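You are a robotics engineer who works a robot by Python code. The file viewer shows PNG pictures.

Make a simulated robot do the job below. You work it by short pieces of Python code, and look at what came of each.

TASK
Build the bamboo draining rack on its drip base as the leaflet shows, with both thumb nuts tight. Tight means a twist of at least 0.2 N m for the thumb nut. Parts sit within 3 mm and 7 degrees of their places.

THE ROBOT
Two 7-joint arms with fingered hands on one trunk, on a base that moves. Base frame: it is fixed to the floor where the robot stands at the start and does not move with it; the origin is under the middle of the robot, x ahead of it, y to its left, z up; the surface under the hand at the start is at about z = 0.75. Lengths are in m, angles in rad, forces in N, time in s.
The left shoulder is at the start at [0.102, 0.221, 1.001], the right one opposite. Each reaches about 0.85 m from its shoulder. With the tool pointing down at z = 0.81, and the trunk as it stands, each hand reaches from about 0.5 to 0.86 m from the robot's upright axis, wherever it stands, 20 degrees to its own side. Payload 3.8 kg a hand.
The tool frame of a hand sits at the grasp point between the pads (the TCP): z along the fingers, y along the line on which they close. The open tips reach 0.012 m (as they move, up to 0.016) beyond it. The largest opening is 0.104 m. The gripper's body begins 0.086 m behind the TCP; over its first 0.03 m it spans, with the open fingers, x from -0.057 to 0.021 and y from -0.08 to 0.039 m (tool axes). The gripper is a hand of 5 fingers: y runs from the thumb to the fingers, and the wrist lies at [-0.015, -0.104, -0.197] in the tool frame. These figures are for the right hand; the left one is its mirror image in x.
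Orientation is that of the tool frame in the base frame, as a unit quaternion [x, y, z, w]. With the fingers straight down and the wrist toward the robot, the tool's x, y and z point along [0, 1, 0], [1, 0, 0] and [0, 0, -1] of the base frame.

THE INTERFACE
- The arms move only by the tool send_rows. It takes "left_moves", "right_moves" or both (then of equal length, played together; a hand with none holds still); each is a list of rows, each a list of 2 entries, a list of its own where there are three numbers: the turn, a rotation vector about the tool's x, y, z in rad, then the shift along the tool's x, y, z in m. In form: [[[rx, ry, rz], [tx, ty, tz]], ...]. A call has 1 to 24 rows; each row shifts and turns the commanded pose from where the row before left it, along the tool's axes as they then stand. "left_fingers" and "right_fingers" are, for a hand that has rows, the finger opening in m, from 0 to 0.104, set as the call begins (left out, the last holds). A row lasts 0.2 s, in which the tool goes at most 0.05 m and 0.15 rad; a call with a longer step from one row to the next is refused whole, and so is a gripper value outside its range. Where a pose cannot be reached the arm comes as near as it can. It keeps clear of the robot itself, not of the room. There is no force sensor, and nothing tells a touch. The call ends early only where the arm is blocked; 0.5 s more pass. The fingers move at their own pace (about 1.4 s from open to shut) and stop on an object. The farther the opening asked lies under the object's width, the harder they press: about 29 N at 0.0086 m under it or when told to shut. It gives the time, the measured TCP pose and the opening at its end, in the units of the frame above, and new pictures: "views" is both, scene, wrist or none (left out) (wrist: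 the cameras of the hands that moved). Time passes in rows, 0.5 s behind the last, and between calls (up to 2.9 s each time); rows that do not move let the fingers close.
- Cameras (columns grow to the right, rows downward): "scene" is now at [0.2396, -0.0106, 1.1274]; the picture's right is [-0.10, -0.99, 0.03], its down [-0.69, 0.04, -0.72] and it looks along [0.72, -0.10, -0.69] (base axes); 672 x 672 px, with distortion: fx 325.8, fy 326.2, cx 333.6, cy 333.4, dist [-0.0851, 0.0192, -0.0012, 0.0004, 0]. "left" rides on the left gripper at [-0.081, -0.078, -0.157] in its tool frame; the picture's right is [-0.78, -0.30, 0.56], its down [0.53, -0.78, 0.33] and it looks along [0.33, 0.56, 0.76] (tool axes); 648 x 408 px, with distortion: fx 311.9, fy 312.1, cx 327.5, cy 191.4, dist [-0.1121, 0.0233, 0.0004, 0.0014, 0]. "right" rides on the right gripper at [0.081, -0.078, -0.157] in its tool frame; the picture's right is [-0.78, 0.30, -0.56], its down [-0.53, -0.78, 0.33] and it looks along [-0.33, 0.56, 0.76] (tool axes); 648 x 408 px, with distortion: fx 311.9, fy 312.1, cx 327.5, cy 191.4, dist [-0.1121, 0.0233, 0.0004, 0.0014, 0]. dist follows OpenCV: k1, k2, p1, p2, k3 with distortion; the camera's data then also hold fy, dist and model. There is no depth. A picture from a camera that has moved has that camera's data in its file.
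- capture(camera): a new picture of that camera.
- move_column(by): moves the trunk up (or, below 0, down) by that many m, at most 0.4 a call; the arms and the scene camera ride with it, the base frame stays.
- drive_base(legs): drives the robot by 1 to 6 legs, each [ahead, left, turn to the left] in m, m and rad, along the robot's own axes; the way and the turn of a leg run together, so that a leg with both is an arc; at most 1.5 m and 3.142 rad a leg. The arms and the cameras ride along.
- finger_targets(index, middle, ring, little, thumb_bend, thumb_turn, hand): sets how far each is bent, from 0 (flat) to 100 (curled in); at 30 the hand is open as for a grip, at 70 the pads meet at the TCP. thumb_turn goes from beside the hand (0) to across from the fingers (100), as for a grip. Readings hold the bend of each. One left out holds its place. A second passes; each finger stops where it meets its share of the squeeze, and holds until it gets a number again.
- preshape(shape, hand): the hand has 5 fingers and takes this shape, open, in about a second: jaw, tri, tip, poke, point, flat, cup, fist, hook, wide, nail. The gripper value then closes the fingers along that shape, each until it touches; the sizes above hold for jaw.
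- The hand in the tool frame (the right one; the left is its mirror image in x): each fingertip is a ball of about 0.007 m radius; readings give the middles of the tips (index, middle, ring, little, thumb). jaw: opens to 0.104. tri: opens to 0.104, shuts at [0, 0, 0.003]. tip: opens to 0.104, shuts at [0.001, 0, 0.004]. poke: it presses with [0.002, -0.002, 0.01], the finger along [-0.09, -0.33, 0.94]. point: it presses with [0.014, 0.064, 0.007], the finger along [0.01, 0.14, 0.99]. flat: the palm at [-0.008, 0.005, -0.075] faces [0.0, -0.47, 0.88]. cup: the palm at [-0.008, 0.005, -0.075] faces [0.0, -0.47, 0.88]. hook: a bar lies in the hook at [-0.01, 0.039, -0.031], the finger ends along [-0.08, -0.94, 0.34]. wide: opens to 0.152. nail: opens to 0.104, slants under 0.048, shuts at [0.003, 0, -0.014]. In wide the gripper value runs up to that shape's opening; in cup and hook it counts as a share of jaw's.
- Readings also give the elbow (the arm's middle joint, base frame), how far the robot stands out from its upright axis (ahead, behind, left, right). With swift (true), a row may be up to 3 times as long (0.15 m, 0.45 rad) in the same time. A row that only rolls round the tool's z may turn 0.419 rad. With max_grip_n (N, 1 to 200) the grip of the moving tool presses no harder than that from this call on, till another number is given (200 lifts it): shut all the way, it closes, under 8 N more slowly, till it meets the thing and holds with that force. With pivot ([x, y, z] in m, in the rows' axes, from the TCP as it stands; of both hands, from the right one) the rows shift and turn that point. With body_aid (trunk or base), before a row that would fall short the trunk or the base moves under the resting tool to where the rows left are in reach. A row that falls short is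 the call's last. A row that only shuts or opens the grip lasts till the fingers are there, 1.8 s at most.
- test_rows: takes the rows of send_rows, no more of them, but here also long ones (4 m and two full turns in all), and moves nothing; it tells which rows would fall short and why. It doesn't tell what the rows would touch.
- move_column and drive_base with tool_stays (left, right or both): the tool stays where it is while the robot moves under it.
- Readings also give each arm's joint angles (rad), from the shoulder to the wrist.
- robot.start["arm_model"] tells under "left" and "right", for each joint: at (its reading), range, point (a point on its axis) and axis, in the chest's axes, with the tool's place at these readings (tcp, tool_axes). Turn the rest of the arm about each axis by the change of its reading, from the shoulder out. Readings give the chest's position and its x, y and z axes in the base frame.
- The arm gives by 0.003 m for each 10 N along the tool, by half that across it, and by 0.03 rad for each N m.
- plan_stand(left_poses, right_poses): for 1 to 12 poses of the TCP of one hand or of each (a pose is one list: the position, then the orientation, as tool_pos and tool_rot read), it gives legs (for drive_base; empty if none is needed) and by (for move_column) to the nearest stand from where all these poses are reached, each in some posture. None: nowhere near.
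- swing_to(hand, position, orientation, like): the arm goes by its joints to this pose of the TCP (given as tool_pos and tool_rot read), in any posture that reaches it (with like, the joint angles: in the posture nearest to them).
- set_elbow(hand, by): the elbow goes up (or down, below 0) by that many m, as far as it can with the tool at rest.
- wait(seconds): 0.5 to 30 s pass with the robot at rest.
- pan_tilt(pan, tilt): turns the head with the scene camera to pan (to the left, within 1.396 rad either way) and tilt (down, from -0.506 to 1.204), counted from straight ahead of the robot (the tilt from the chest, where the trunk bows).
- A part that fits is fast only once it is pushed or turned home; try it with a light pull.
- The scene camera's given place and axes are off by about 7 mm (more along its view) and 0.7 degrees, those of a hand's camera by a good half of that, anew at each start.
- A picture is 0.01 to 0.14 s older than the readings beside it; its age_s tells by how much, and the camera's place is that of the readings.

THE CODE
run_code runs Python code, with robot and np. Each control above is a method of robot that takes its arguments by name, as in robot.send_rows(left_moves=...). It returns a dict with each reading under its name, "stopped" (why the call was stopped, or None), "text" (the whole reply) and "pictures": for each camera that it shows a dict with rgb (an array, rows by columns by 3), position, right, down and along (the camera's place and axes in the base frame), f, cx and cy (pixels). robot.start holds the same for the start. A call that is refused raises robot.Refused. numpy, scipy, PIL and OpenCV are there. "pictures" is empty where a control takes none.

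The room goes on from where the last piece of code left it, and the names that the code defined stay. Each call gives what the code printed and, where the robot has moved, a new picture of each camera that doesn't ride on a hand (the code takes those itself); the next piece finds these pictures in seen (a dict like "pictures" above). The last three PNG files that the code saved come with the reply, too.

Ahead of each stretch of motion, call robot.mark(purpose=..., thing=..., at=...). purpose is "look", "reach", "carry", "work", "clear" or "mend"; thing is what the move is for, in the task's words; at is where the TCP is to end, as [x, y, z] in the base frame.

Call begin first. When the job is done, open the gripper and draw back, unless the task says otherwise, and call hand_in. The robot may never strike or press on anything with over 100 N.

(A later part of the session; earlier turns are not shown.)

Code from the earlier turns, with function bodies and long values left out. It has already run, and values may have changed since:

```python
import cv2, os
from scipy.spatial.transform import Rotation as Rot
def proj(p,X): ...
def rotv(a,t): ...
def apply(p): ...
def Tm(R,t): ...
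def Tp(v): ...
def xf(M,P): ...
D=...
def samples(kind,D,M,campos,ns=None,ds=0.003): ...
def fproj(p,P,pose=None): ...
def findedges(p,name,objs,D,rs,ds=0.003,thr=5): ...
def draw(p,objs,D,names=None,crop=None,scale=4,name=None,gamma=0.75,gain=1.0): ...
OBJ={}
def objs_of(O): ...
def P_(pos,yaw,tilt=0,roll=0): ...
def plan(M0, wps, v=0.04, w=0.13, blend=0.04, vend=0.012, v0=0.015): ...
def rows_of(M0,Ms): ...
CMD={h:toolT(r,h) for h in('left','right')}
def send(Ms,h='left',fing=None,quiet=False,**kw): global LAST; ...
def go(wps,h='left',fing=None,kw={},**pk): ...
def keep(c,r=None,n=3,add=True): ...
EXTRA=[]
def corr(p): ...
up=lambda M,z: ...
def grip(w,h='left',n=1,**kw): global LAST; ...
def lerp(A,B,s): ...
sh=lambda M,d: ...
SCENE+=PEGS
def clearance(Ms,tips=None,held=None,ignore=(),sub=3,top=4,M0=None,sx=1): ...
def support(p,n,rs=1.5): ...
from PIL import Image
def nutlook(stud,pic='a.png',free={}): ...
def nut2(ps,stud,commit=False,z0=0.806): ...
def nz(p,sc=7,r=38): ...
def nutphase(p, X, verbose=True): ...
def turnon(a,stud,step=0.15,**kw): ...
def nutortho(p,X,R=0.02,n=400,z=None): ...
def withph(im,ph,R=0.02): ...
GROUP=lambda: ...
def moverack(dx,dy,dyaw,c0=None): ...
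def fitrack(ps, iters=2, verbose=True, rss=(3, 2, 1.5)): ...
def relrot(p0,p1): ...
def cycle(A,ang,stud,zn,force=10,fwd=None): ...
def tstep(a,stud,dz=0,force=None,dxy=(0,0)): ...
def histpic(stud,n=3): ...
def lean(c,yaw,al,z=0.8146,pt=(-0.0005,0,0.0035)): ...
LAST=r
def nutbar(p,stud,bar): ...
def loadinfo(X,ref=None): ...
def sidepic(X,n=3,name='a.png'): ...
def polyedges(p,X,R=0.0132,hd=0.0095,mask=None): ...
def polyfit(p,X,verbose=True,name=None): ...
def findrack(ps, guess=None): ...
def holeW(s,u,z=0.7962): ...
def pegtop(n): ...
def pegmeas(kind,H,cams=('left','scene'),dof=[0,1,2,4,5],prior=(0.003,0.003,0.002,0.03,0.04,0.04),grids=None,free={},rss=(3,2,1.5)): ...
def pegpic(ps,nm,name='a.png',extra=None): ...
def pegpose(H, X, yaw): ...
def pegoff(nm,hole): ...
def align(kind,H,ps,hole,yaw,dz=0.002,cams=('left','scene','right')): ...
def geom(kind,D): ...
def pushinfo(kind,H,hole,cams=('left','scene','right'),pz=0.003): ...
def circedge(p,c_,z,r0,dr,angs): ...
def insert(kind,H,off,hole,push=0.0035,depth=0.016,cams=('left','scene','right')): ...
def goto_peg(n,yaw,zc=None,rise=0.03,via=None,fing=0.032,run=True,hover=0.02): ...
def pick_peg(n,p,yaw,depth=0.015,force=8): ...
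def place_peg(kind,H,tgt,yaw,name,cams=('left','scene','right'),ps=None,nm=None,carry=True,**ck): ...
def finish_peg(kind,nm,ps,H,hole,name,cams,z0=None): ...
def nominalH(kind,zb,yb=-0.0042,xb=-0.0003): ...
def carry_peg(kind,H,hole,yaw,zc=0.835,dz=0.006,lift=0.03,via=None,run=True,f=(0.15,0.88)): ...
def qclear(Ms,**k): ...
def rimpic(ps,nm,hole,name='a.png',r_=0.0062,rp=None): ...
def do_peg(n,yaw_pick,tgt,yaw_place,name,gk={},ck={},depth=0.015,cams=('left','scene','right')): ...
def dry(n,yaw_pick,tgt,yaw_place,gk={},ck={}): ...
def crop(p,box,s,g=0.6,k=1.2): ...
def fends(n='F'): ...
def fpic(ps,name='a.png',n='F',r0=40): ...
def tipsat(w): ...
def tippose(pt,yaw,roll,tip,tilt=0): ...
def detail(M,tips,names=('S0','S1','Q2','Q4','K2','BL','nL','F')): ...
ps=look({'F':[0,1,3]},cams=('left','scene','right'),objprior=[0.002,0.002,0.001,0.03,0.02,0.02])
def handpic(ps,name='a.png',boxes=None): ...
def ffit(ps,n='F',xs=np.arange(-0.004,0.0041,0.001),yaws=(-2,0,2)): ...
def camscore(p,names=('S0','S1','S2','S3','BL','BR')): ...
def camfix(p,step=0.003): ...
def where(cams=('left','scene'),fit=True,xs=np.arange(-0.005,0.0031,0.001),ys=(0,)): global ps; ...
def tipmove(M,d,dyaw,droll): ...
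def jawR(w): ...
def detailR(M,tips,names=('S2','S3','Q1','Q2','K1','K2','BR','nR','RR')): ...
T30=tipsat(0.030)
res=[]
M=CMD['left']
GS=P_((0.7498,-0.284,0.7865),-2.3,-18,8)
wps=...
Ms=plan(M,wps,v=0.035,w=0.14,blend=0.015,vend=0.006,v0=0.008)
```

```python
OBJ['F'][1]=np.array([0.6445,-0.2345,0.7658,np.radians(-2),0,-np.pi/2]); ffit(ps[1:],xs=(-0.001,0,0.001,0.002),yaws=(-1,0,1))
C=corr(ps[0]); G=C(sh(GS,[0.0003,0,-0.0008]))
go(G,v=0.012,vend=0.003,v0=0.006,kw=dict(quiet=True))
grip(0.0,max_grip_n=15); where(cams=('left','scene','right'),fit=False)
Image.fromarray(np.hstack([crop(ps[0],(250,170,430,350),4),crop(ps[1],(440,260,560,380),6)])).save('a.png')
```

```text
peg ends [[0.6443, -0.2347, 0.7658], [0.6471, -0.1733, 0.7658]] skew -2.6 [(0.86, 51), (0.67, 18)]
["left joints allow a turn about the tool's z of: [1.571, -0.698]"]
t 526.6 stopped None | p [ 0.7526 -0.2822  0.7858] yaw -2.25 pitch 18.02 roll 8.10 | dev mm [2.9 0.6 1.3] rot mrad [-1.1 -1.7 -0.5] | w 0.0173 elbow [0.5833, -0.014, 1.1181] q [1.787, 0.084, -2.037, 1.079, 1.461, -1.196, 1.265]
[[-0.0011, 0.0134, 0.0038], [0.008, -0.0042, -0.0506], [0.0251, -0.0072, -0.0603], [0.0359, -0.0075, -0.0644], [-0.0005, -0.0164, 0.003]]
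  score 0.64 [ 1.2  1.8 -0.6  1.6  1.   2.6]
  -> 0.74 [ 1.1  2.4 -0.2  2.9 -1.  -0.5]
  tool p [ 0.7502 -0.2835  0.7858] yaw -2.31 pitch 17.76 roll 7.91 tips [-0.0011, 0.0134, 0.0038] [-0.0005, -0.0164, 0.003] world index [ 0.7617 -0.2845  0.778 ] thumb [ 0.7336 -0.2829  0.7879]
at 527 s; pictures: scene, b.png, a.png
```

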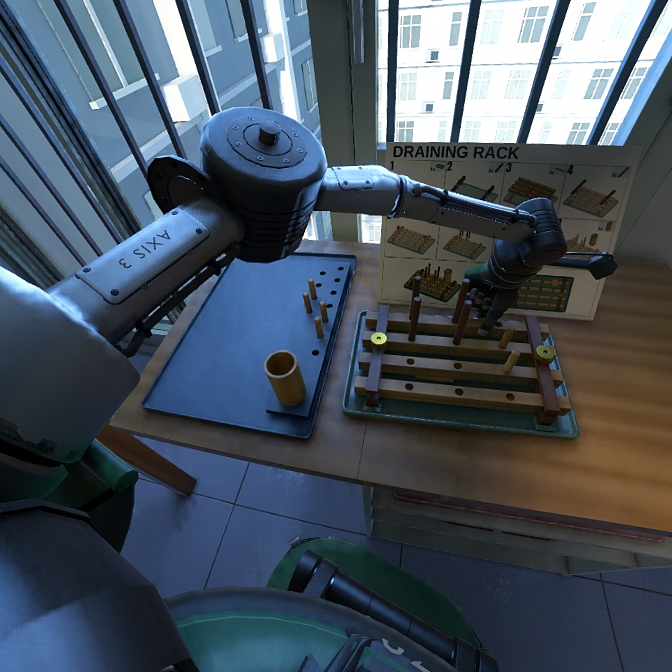

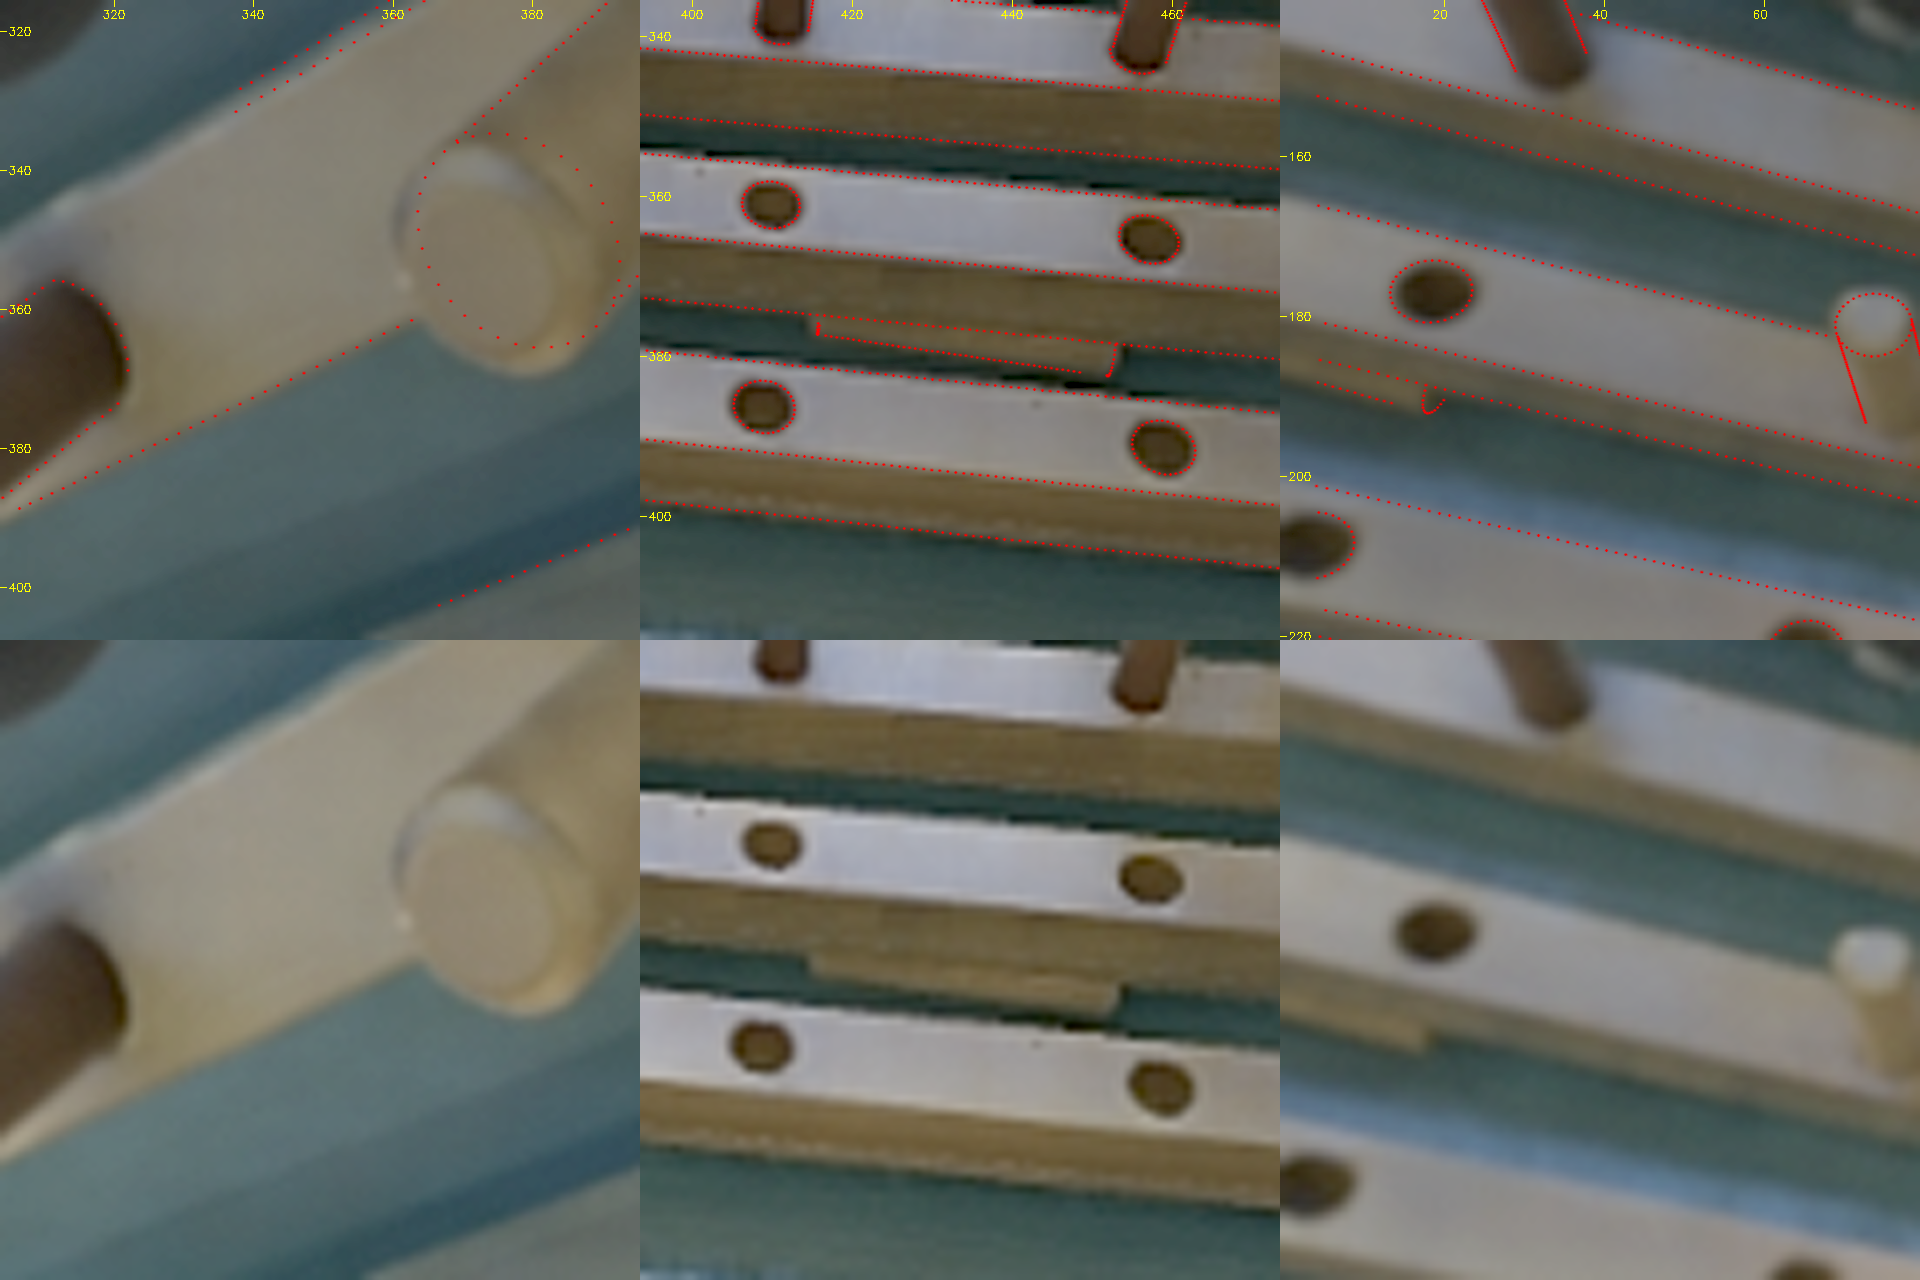

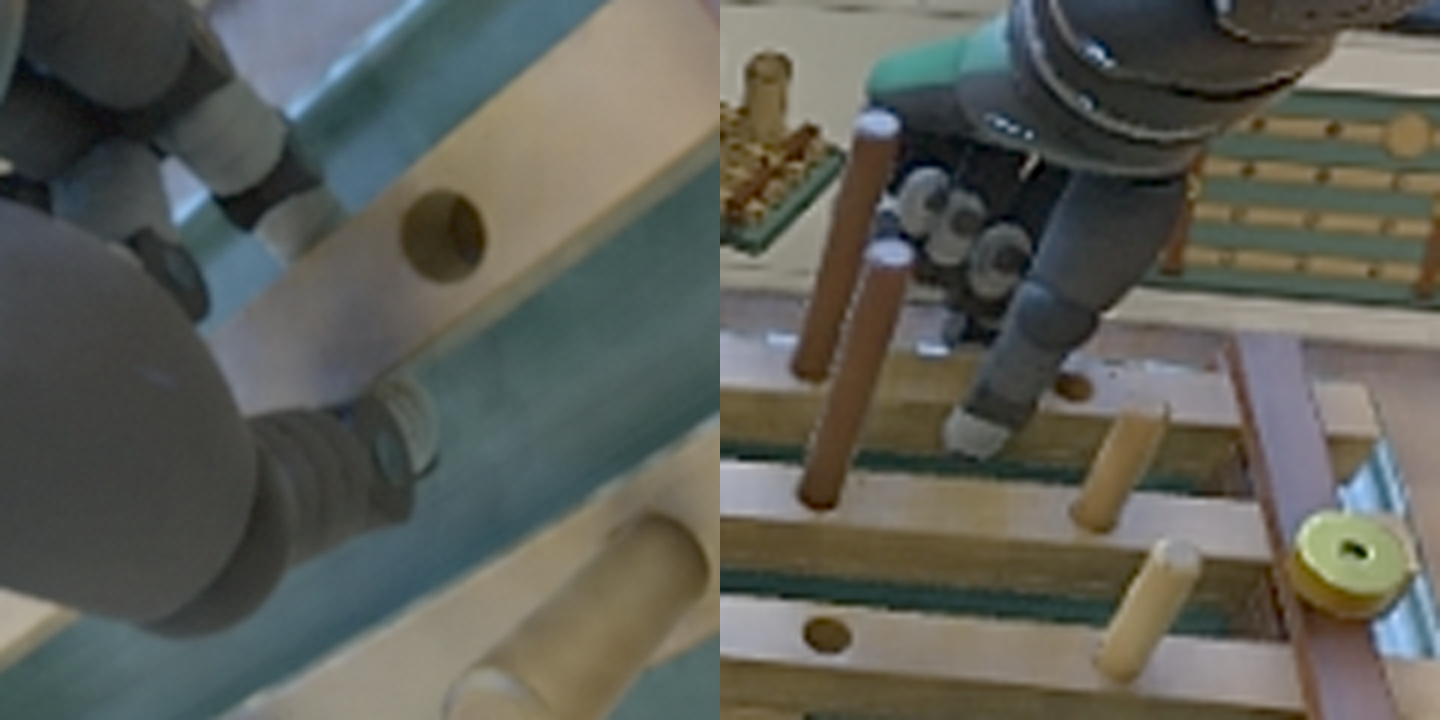

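```python
GROUP=['RL','RR','S0','S1','S2','S3','BL','BR','nL','nR','uL_','uR_','Q1','Q2','Q3','Q4','K1','K2']
HOME={n:Tp(OBJ[n][1]).copy() for n in GROUP}; PIV=np.array([0.5772,-0.2376,0.7602]); RB=rotv([0,0,1],0.0123)
def vec(M): return np.r_[M[:3,3],Rot.from_matrix(M[:3,:3]).as_euler('ZYX')]
def gT(g):
    # g: shift (base axes) and turn about the middle of the rails' front ends
    A=Tm(RB,PIV); return A@Tm(Rot.from_rotvec(g[3:]).as_matrix(),g[:3])@np.linalg.inv(A)
def setg(g):
    T_=gT(np.array(g,float))
    for n in GROUP: OBJ[n][1]=vec(T_@HOME[n])
def groupfit(ps,g0,names=('RL','RR','S0','S1','S2','S3','BL','BR','Q1','Q2','Q3','Q4'),rss=(4,3,2,1.5),prior=(0.005,0.003,0.001,0.02,0.03,0.02)):
    g=np.array(g0,float); g00=g.copy(); sp=np.array(prior)
    for rs in rss:
        setg(g); F=[]
        for p in ps:
            ob=objs_of({k:OBJ[k] for k in p['objs']})
            for n in names:
                f=findedges(p,n,ob,D,rs,0.003,3)
                if f is None or len(f['idx'])<4: continue
                P=samples(OBJ[n][0],D,Tp(OBJ[n][1]),p['position'],f['ns'])[0][f['idx']]; F.append((p,xf(np.linalg.inv(gT(g)),P),f))
        def res(x): return np.concatenate([((fproj(p,xf(gT(x),P))-f['tgt'])*f['n']).sum(1)*np.sqrt(f['w']) for p,P,f in F]+[(x-g00)/sp])
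        from scipy.optimize import least_squares
        g=least_squares(res,g,loss='cauchy',f_scale=0.3*rs,x_scale=sp).x
    setg(g); T_=gT(g)
    c={k:np.round((xf(T_,np.array([v]))[0]-v)*1000,1).tolist() for k,v in dict(FL=np.array([0.5756,-0.1076,0.7602]),FR=np.array([0.579,-0.3678,0.7602]),BL=np.array([0.7716,-0.1046,0.7602]),BR=np.array([0.775,-0.3654,0.7602])).items()}
    print('  rail ends moved mm',c,'score',[round(camscore(p),2) for p in ps]); return g
def fixedlook(cams=('scene','right')):
    qs=[keep(c,add=False,n=4) for c in cams]
    for q in qs:
        q['objs']=list(SCENE); last=[e for e in EXTRA if e['cam']==q['cam']][-1]; q['d']=last['d'].copy(); apply(q)
    return qs
def rackpic(qs,name='a.png'):
    im=[draw(qs[0],objs_of({k:OBJ[k] for k in qs[0]['objs']}),D,crop=(340,290,590,445),scale=6,gamma=0.55),crop(qs[0],(340,290,590,445),6,0.55,1.15)]
    Image.fromarray(np.vstack([cv2.resize(i,(1500,930)) for i in im])).save(name)
M=CMD['left']; G0=M.copy(); L1=sh(M,[-0.0008,0,0.0125])
robot.mark(purpose='mend',thing='draining rack',at=[float(v) for v in sh(M,[0.01,0,0.007])[:3,3]])
go(L1,v=0.004,vend=0.002,v0=0.002); print(LAST['left_fingertips'])
qs=fixedlook(); g=groupfit(qs,[0,0,0,0,-0.045,0]); rackpic(qs)
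```

```text
["left joints allow a turn about the tool's z of: [1.571, -0.698]"]
t 527.7 stopped None | p [ 0.7502 -0.2822  0.7954] yaw -2.19 pitch 17.68 roll 8.11 | dev mm [ 1.3  0.6 -1.6] rot mrad [-1.1 -7.6  0.5] | w 0.0169 elbow [0.5851, -0.007, 1.125] q [1.806, 0.096, -2.028, 1.107, 1.461, -1.211, 1.274]
[[-0.0021, 0.014, 0.0036], [0.0078, -0.0022, -0.0575], [0.0258, -0.0044, -0.0649], [0.0375, -0.007, -0.07], [-0.0007, -0.0166, 0.0031]]
  rail ends moved mm {'FL': [-3.2, 0.6, 5.6], 'FR': [-3.0, 0.7, 12.7], 'BL': [-3.2, 0.7, 5.5], 'BR': [-3.0, 0.8, 12.6]} score [0.92, 0.81]
at 528 s; pictures: scene, a.png
```

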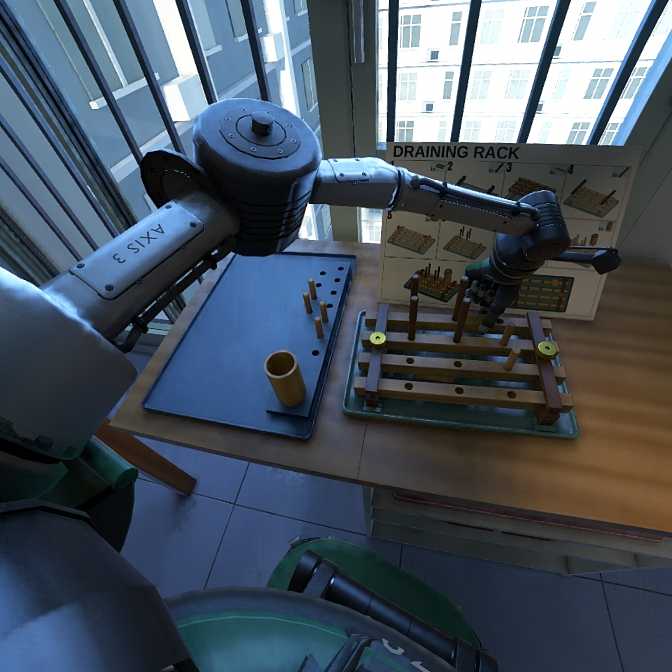

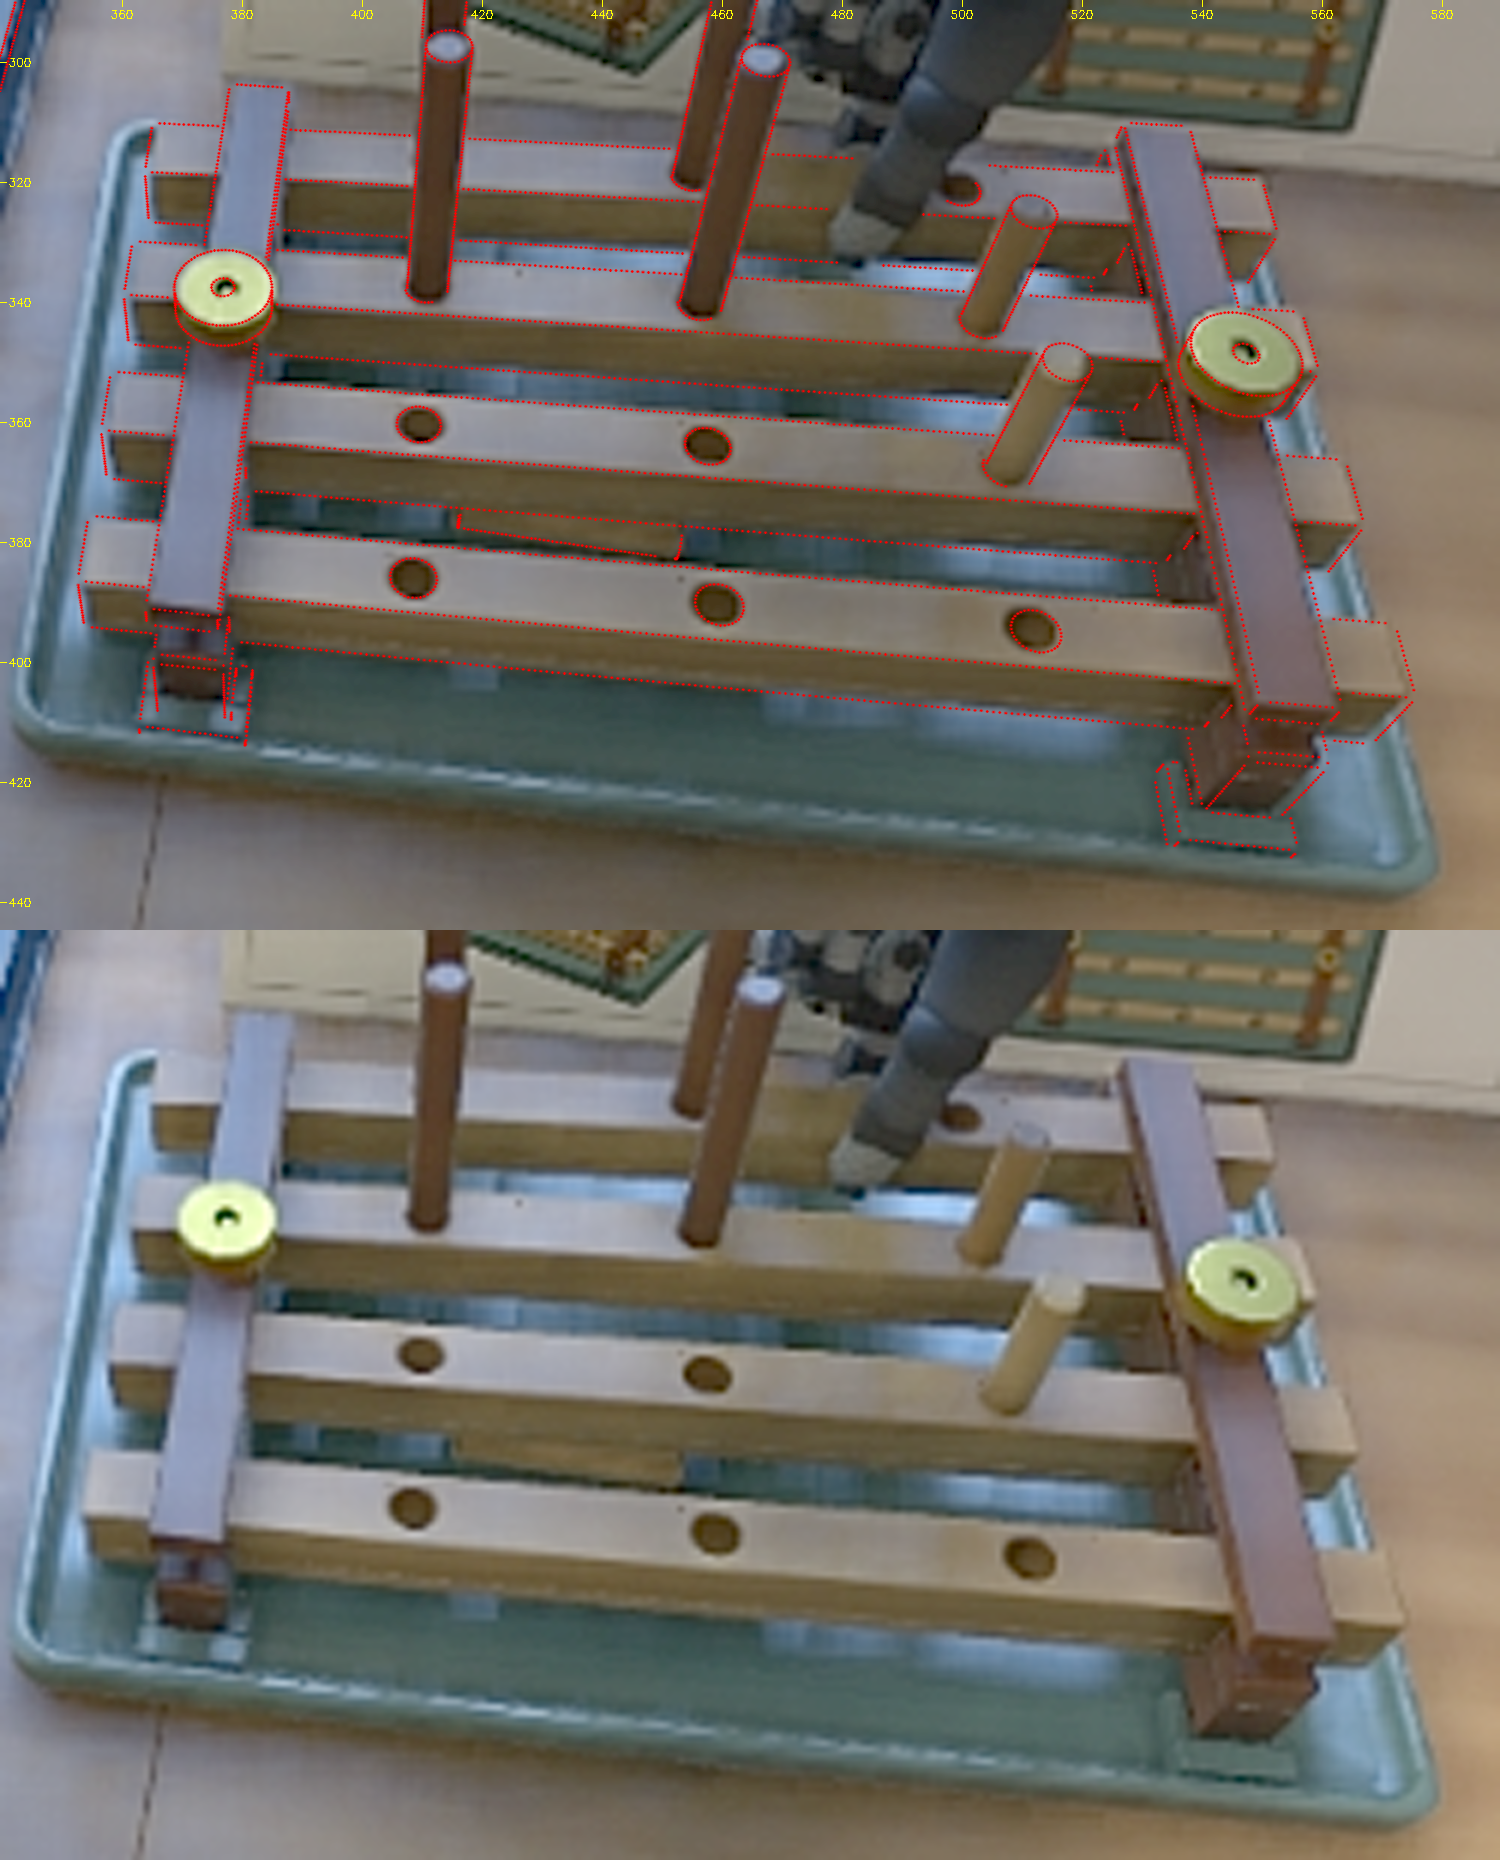

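```python
bs=[e for e in EXTRA if e['cam']=='scene'][-1]; br=[e for e in EXTRA if e['cam']=='right'][-1]; bl=[e for e in EXTRA if e['cam']=='left'][-1]
ql=keep('left',add=False,n=4)
def flow(a,b,pts,win=11):
    ga=cv2.cvtColor(a['rgb'].astype(np.uint8),cv2.COLOR_RGB2GRAY); gb=cv2.cvtColor(b['rgb'].astype(np.uint8),cv2.COLOR_RGB2GRAY)
    q,st,e=cv2.calcOpticalFlowPyrLK(ga,gb,np.float32(pts).reshape(-1,1,2),None,winSize=(win,win),maxLevel=1,criteria=(3,50,0.001)); return q.reshape(-1,2)-pts
setg(np.zeros(6))
pts={'cup top':[0.5817,0.0281,0.858],'p2':[0.7115,0.0083,0.8167],'base FL':[0.565,-0.062,0.767],'base FR':[0.569,-0.412,0.767],'base BL':[0.783,-0.06,0.767],'nL':[0.6747,-0.1061,0.819],'nR':[0.677,-0.366,0.819],'S0 L':holeW('S0',0.075),'S0 R':holeW('S0',-0.075),'S1 L':holeW('S1',0.075),'S3 R':holeW('S3',-0.075),'S0 endL':holeW('S0',0.16),'S3 endL':holeW('S3',0.16),'S0 endR':holeW('S0',-0.16),'S3 endR':holeW('S3',-0.16),'Q4':pegtop('Q4'),'Q2':pegtop('Q2')}
P=np.array(list(pts.values())); setg(g)
for a,b in((bs,qs[0]),(br,qs[1])):
    uv=proj(a,P); f=flow(a,b,uv); dz=proj(a,P+[0,0,0.01])-uv; dx=proj(a,P+[0.01,0,0])-uv
    for k,u,ff,z,x in zip(pts,uv,f,dz,dx):
        if 5<u[0]<a['rgb'].shape[1]-5 and 5<u[1]<a['rgb'].shape[0]-5: print(a['cam'],k,np.round(u),'flow',np.round(ff,2),'per 10mm z',np.round(z,1),'x',np.round(x,1))
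Image.fromarray(np.hstack([crop(bl,(300,60,648,408),2.6),crop(ql,(300,60,648,408),2.6)])).save('a.png')
Image.fromarray(np.hstack([crop(br,(0,70,200,280),4.5),crop(qs[1],(0,70,200,280),4.5)])).save('b.png')
```

```text
scene cup top [280. 362.] flow [-0.16  0.26] per 10mm z [-1.5 -3.9] x [ 1.9 -5.5]
scene p2 [316. 317.] flow [0.06 0.13] per 10mm z [-0.8 -3.8] x [ 1.2 -4.1]
scene base FL [343. 409.] flow [0.   0.13] per 10mm z [-0.5 -2.9] x [ 1.1 -5.6]
scene base FR [577. 435.] flow [0.34 0.16] per 10mm z [ 3.4 -2.7] x [-1.6 -6.4]
scene base BL [360. 310.] flow [0.01 0.08] per 10mm z [-0.2 -3.5] x [ 0.7 -3.6]
scene nL [378. 338.] flow [-1.04 -0.29] per 10mm z [ 0.1 -3.8] x [ 0.6 -4.7]
scene nR [545. 352.] flow [ 2.1  -3.28] per 10mm z [ 2.6 -3.9] x [-1.3 -5.1]
scene S0 L [409. 386.] flow [-0.48 -0.54] per 10mm z [ 0.6 -3.3] x [ 0.3 -5.5]
scene S0 R [510. 396.] flow [ 1.24 -2.08] per 10mm z [ 2.2 -3.3] x [-0.9 -5.8]
scene S1 L [410. 361.] flow [-0.46 -0.72] per 10mm z [ 0.6 -3.5] x [ 0.3 -5. ]
scene S3 R [498. 324.] flow [ 1.34 -3.12] per 10mm z [ 1.7 -3.8] x [-0.7 -4.2]
scene S0 endL [355. 380.] flow [0.34 0.74] per 10mm z [-0.3 -3.3] x [ 0.9 -5.3]
scene S3 endL [365. 314.] flow [-0.11  0.01] per 10mm z [-0.1 -3.7] x [ 0.7 -3.9]
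scene S0 endR [570. 402.] flow [ 2.41 -2.62] per 10mm z [ 3.2 -3.3] x [-1.6 -6. ]
scene S3 endR [548. 327.] flow [ 2.75 -3.95] per 10mm z [ 2.4 -3.8] x [-1.2 -4.3]
scene Q4 [417. 299.] flow [-2.06 -0.95] per 10mm z [ 0.7 -4.9] x [ 0.2 -4.6]
scene Q2 [469. 302.] flow [-1.25 -2.58] per 10mm z [ 1.5 -4.9] x [-0.5 -4.8]
right base FR [131. 264.] flow [0.12 0.25] per 10mm z [ 0.2 -0.9] x [ 1.8 -6.3]
right nR [121. 182.] flow [-0.57 -3.11] per 10mm z [ 0.1 -2.4] x [ 2.1 -5.9]
right S0 R [ 65. 222.] flow [-1.68 -0.88] per 10mm z [-0.9 -1.8] x [ 2.6 -6.6]
right S3 R [ 99. 137.] flow [-1.09 -2.43] per 10mm z [-0.2 -2.9] x [ 2.3 -5.1]
right S0 endR [128. 235.] flow [-0.29 -0.37] per 10mm z [ 0.2 -1.4] x [ 1.9 -6.3]
right S3 endR [154. 153.] flow [-0.96 -2.31] per 10mm z [ 0.7 -2.5] x [ 1.7 -5. ]
right Q2 [ 18. 114.] flow [-6.26 -2.39] per 10mm z [-2.  -4.4] x [ 3.9 -6.5]
at 528 s; pictures: a.png, b.png
```

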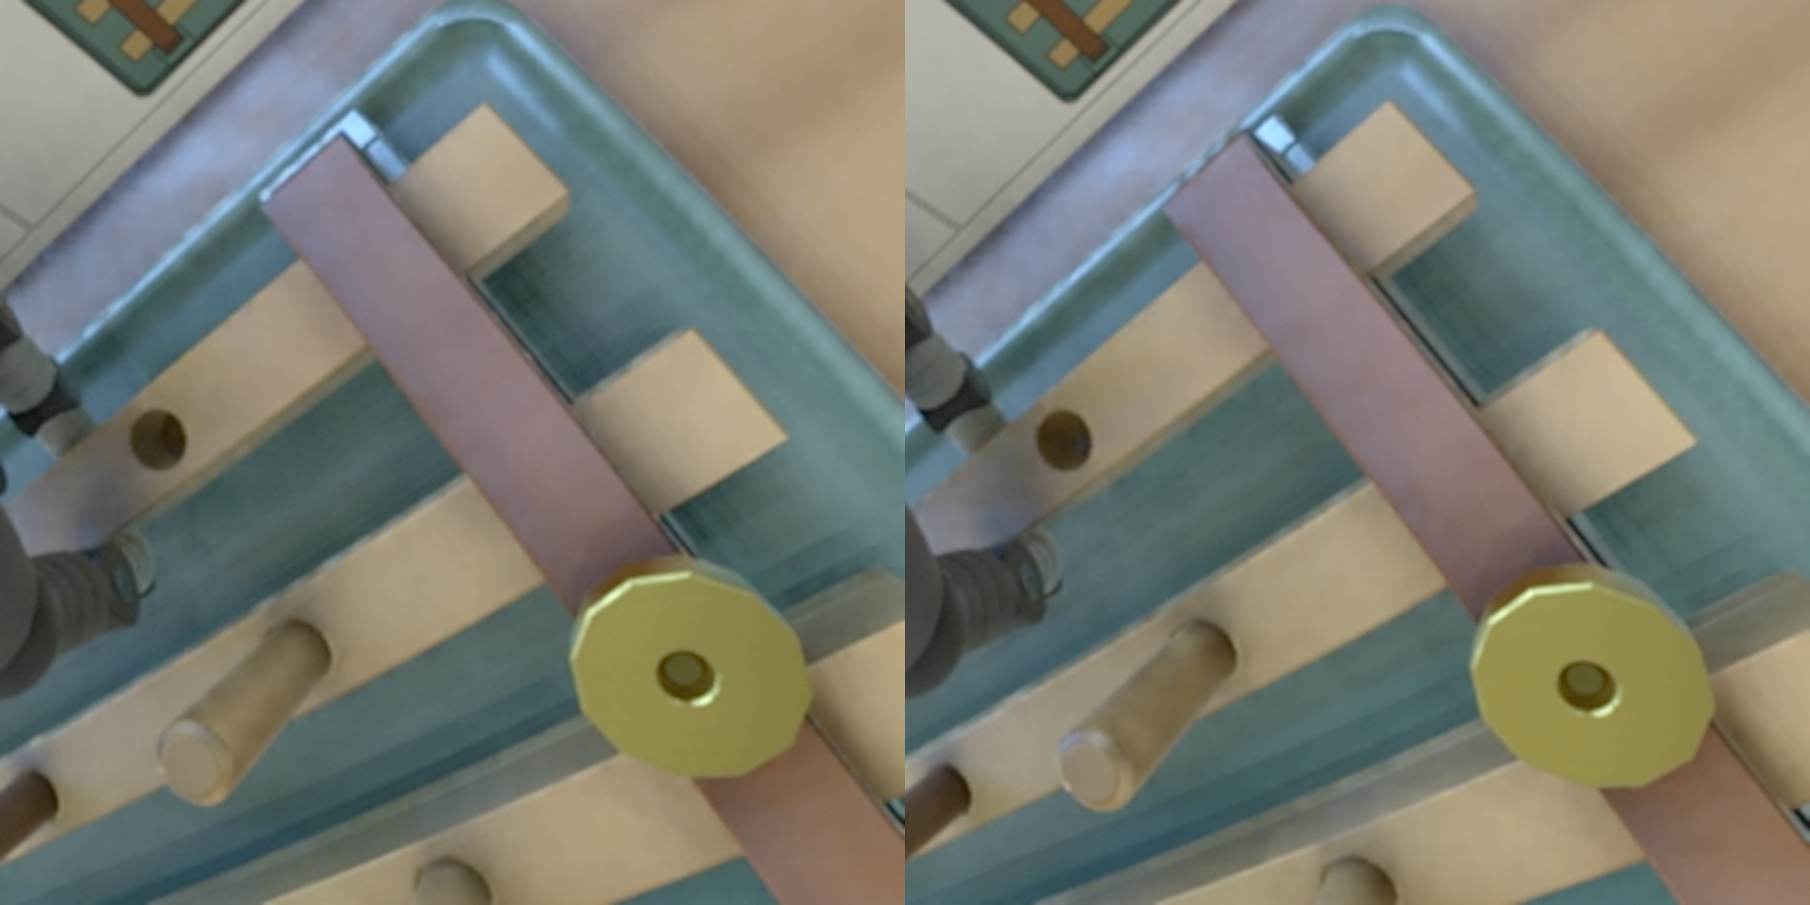

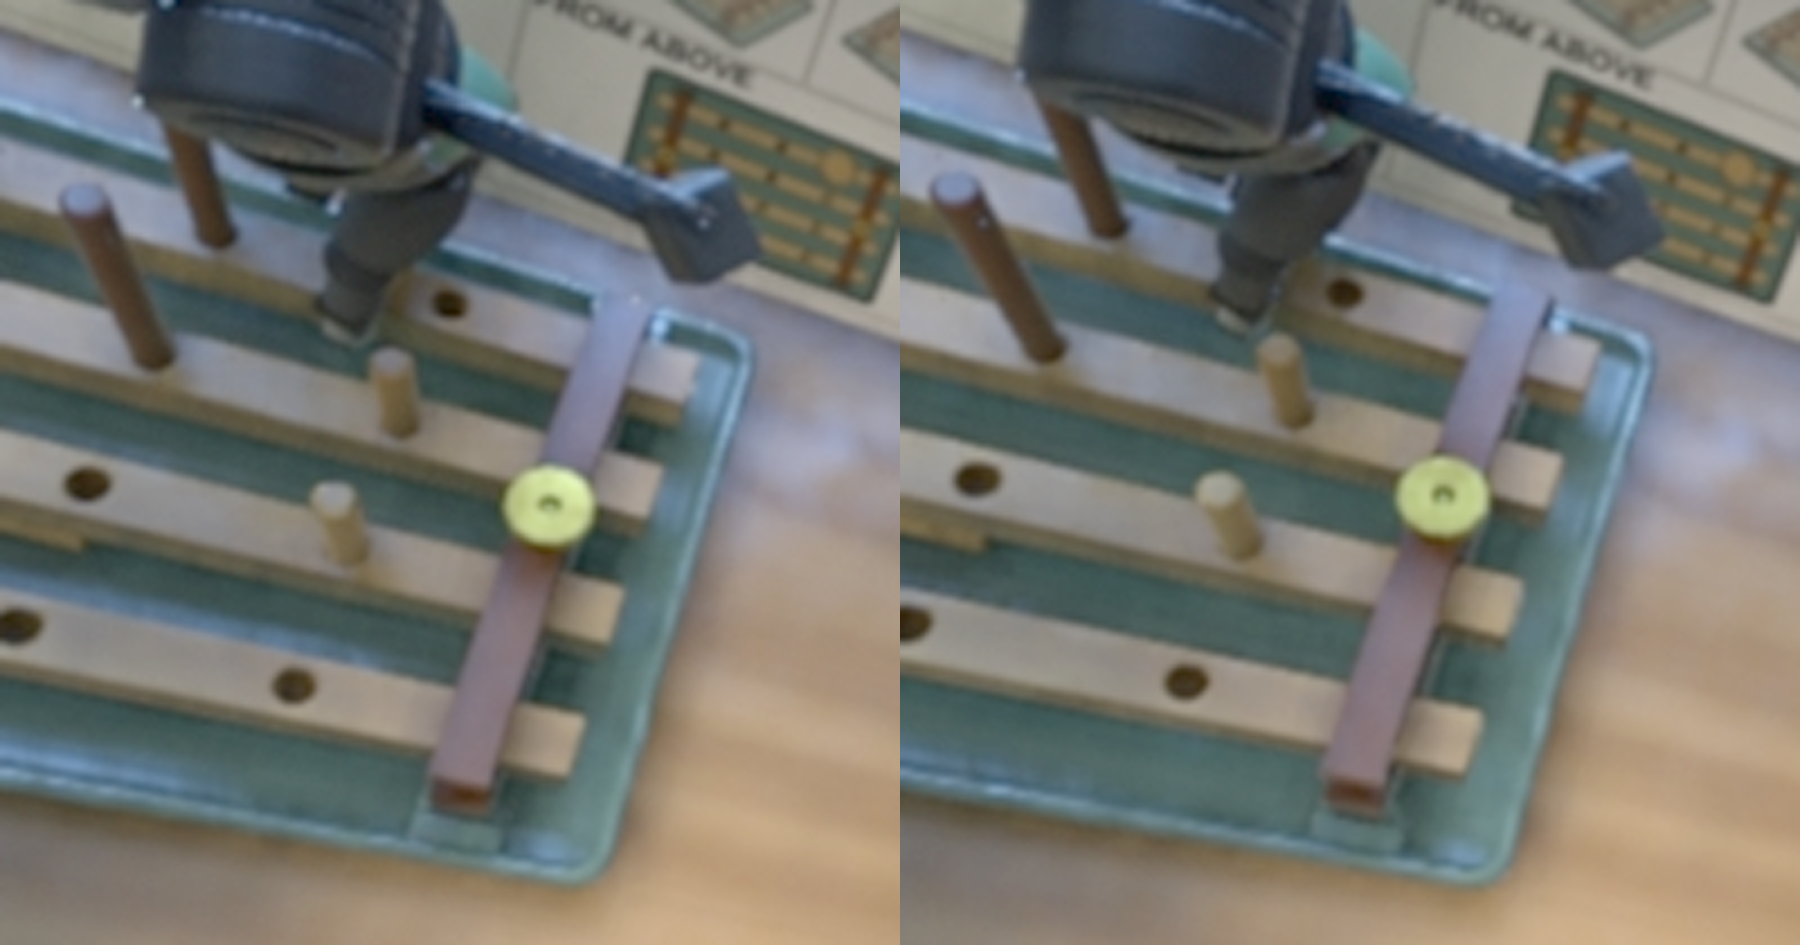

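```python
M=CMD['left']; pc=M[:3,3]+[-0.002,0,-0.003]; R=rotv([0,1,0],np.radians(-3.6))
L2=Tm(R@M[:3,:3],pc+R@(M[:3,3]-pc)+[-0.0003,0,0])
send([lerp(M,L2,s) for s in(0.2,0.45,0.75,1.0)]); print(LAST['left_fingertips'])
def flowfit(qs,g0,show=True):
    setg(np.zeros(6))
    P=np.array([[0.6747,-0.1061,0.819],[0.677,-0.366,0.819]]+[holeW(s,u) for s,u in[('S0',0.075),('S0',0),('S0',-0.075),('S1',0.075),('S1',0),('S3',-0.075),('S0',-0.16),('S3',-0.16),('S3',0.16),('S1',0.16),('S1',-0.16)]]+[[0.583,-0.3675,0.8045],[0.582,-0.1075,0.8045]])
    St=np.array([[0.565,-0.062,0.767],[0.569,-0.412,0.767],[0.783,-0.06,0.767],[0.786,-0.409,0.767]])
    obs=[]
    for a,b in((bs,qs[0]),(br,qs[1])):
        ins=lambda u:(u[:,0]>8)&(u[:,0]<a['rgb'].shape[1]-8)
        us=proj(a,St); us=us[ins(us)]; f0=flow(a,b,us); uv=proj(a,P); k=ins(uv); init=proj(a,xf(gT(np.array(g0,float)),P[k]))
        ga=cv2.cvtColor(a['rgb'].astype(np.uint8),cv2.COLOR_RGB2GRAY); gb=cv2.cvtColor(b['rgb'].astype(np.uint8),cv2.COLOR_RGB2GRAY)
        q,st,e=cv2.calcOpticalFlowPyrLK(ga,gb,np.float32(uv[k]).reshape(-1,1,2),np.float32(init).reshape(-1,1,2),winSize=(11,11),maxLevel=1,criteria=(3,50,0.001),flags=cv2.OPTFLOW_USE_INITIAL_FLOW)
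        obs.append((a,P[k],q.reshape(-1,2)-np.median(f0,0))); print('  base flow',a['cam'],np.round(f0,1).tolist())
    from scipy.optimize import least_squares
    res=lambda x:np.concatenate([(proj(a,xf(gT(x),Pk))-q).ravel() for a,Pk,q in obs])
    r=least_squares(res,np.array(g0,float),loss='cauchy',f_scale=0.3,x_scale=[0.001]*3+[0.005]*3); g=r.x; setg(g); T_=gT(g)
    print('  rail ends moved mm',{k:np.round((xf(T_,np.array([v]))[0]-v)*1000,1).tolist() for k,v in dict(FL=np.array([0.5756,-0.1076,0.7602]),FR=np.array([0.579,-0.3678,0.7602]),BL=np.array([0.7716,-0.1046,0.7602]),BR=np.array([0.775,-0.3654,0.7602])).items()},'mad %.2f'%np.median(np.abs(r.fun)))
    return g
print('before:'); flowfit(qs,[0,0,0.004,-0.035,0,0])
qs=fixedlook(); g=flowfit(qs,[0,0,0,0,-0.05,0]); rackpic(qs)
```

```text
["left joints allow a turn about the tool's z of: [1.745, -0.698]"]
t 528.7 stopped None | p [ 0.7499 -0.2826  0.7954] yaw -1.98 pitch 14.48 roll 8.25 | dev mm [ 1.5  0.2 -1.7] rot mrad [-0.9 -0.8  3.4] | w 0.0169 elbow [0.5851, -0.0081, 1.1319] q [1.826, 0.103, -2.051, 1.164, 1.403, -1.199, 1.354]
[[-0.0021, 0.014, 0.0036], [0.008, -0.0017, -0.059], [0.0255, -0.0043, -0.065], [0.0375, -0.007, -0.07], [-0.0006, -0.0148, 0.0025]]
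before:
  base flow scene [[0.0, 0.1], [0.3, 0.2], [0.0, 0.1], [2.6, -4.2]]
  base flow right [[0.1, 0.2], [-0.2, 0.2]]
  rail ends moved mm {'FL': [0.2, -0.2, 0.1], 'FR': [-0.5, -0.1, 9.0], 'BL': [0.2, -0.7, 2.4], 'BR': [-0.5, -0.5, 11.3]} mad 0.15
  base flow scene [[0.0, 0.1], [0.2, 0.2], [-0.1, -0.0], [2.5, -3.7]]
  base flow right [[0.2, 0.0], [-0.1, 0.1]]
  rail ends moved mm {'FL': [-0.0, -0.2, 0.2], 'FR': [-0.8, -0.1, 8.3], 'BL': [-0.0, -0.7, 2.3], 'BR': [-0.8, -0.6, 10.5]} mad 0.15
at 529 s; pictures: scene, a.png
```

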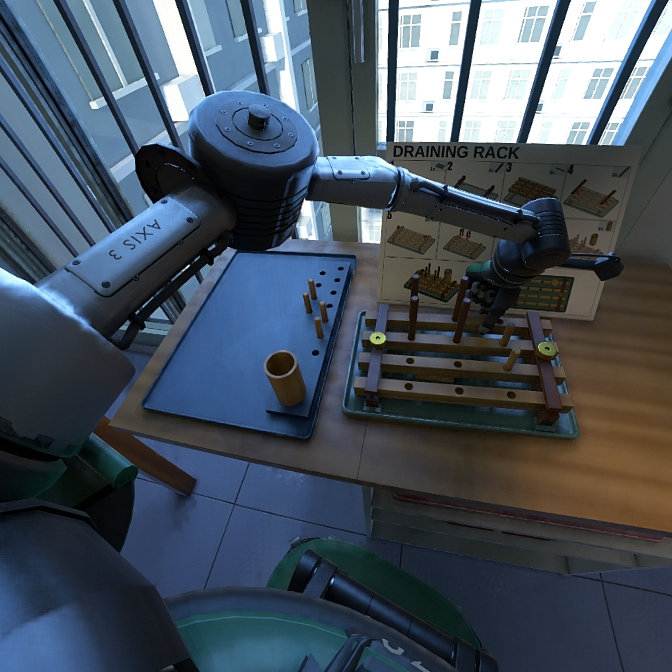

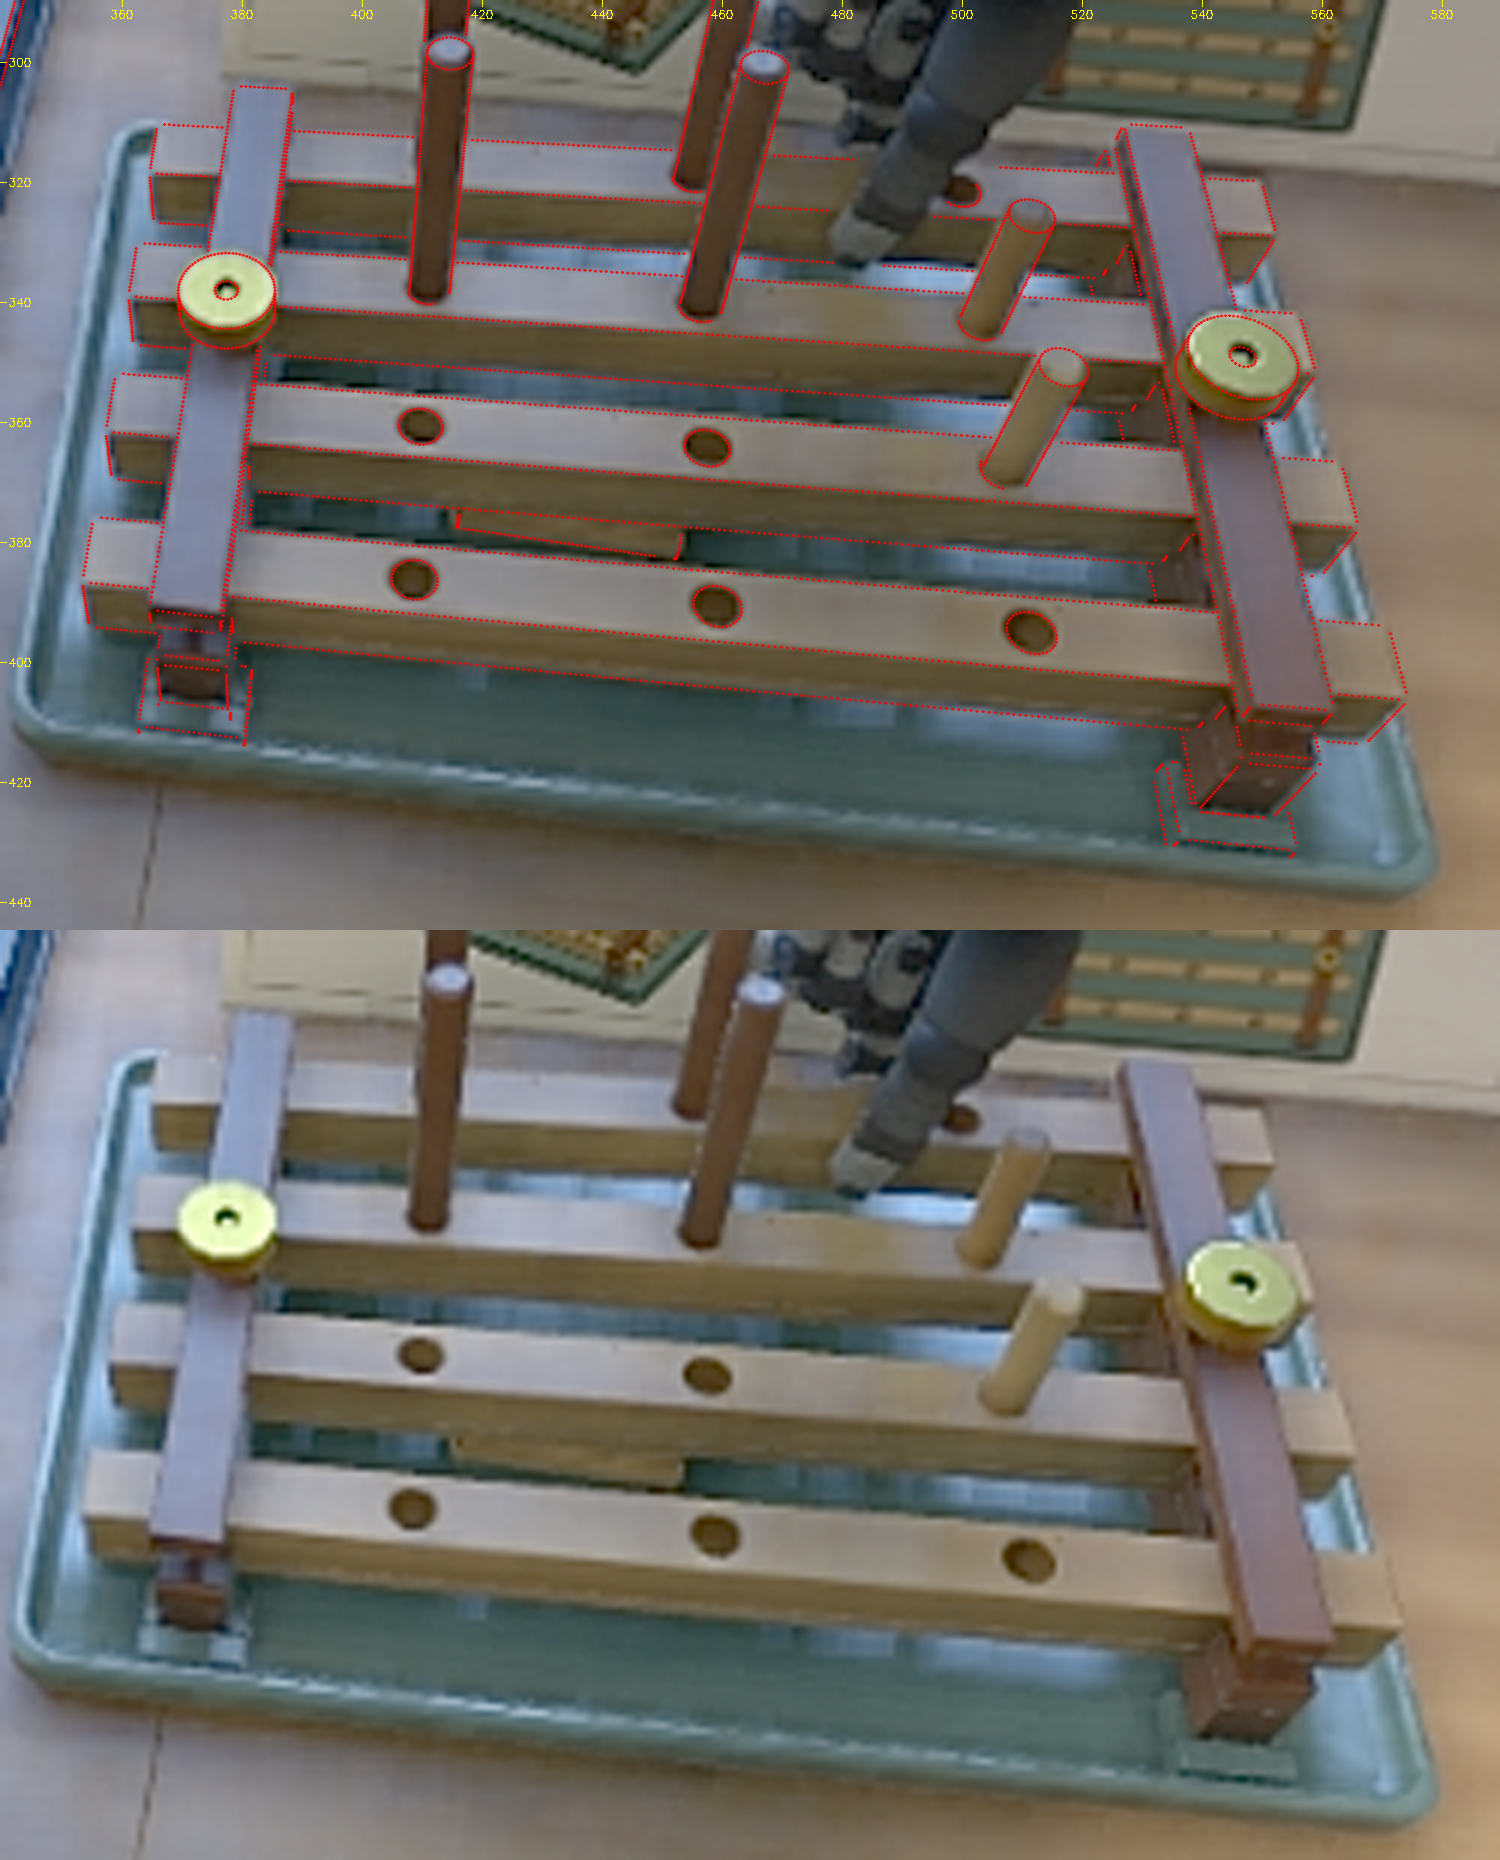

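```python
M=CMD['left']; L3=sh(M,[0.0022,0,0.0003])
send([lerp(M,L3,s) for s in(0.4,0.8,1.0)]); print(LAST['left_fingertips'])
qs=fixedlook(); g=flowfit(qs,[0,0,0,-0.015,-0.03,0]); rackpic(qs)
```

```text
["left joints allow a turn about the tool's z of: [1.571, -0.698]"]
t 529.8 stopped None | p [ 0.751  -0.2818  0.797 ] yaw -2.12 pitch 14.49 roll 8.40 | dev mm [ 0.4  1.  -0.4] rot mrad [ 1.5 -0.6  0.3] | w 0.017 elbow [0.5822, -0.0086, 1.1308] q [1.826, 0.103, -2.049, 1.162, 1.403, -1.199, 1.349]
[[-0.0021, 0.014, 0.0036], [0.008, -0.0017, -0.059], [0.0255, -0.0043, -0.065], [0.0375, -0.007, -0.07], [-0.0012, -0.0163, 0.0031]]
  base flow scene [[-0.1, -0.1], [0.0, 0.2], [-0.3, 0.1], [1.7, -5.4]]
  base flow right [[0.3, -0.2], [-0.2, -0.0]]
  rail ends moved mm {'FL': [-0.0, -0.9, 0.3], 'FR': [0.2, -0.8, 9.5], 'BL': [-0.0, -0.7, 1.9], 'BR': [0.2, -0.5, 11.1]} mad 0.10
at 530 s; pictures: scene, a.png
```

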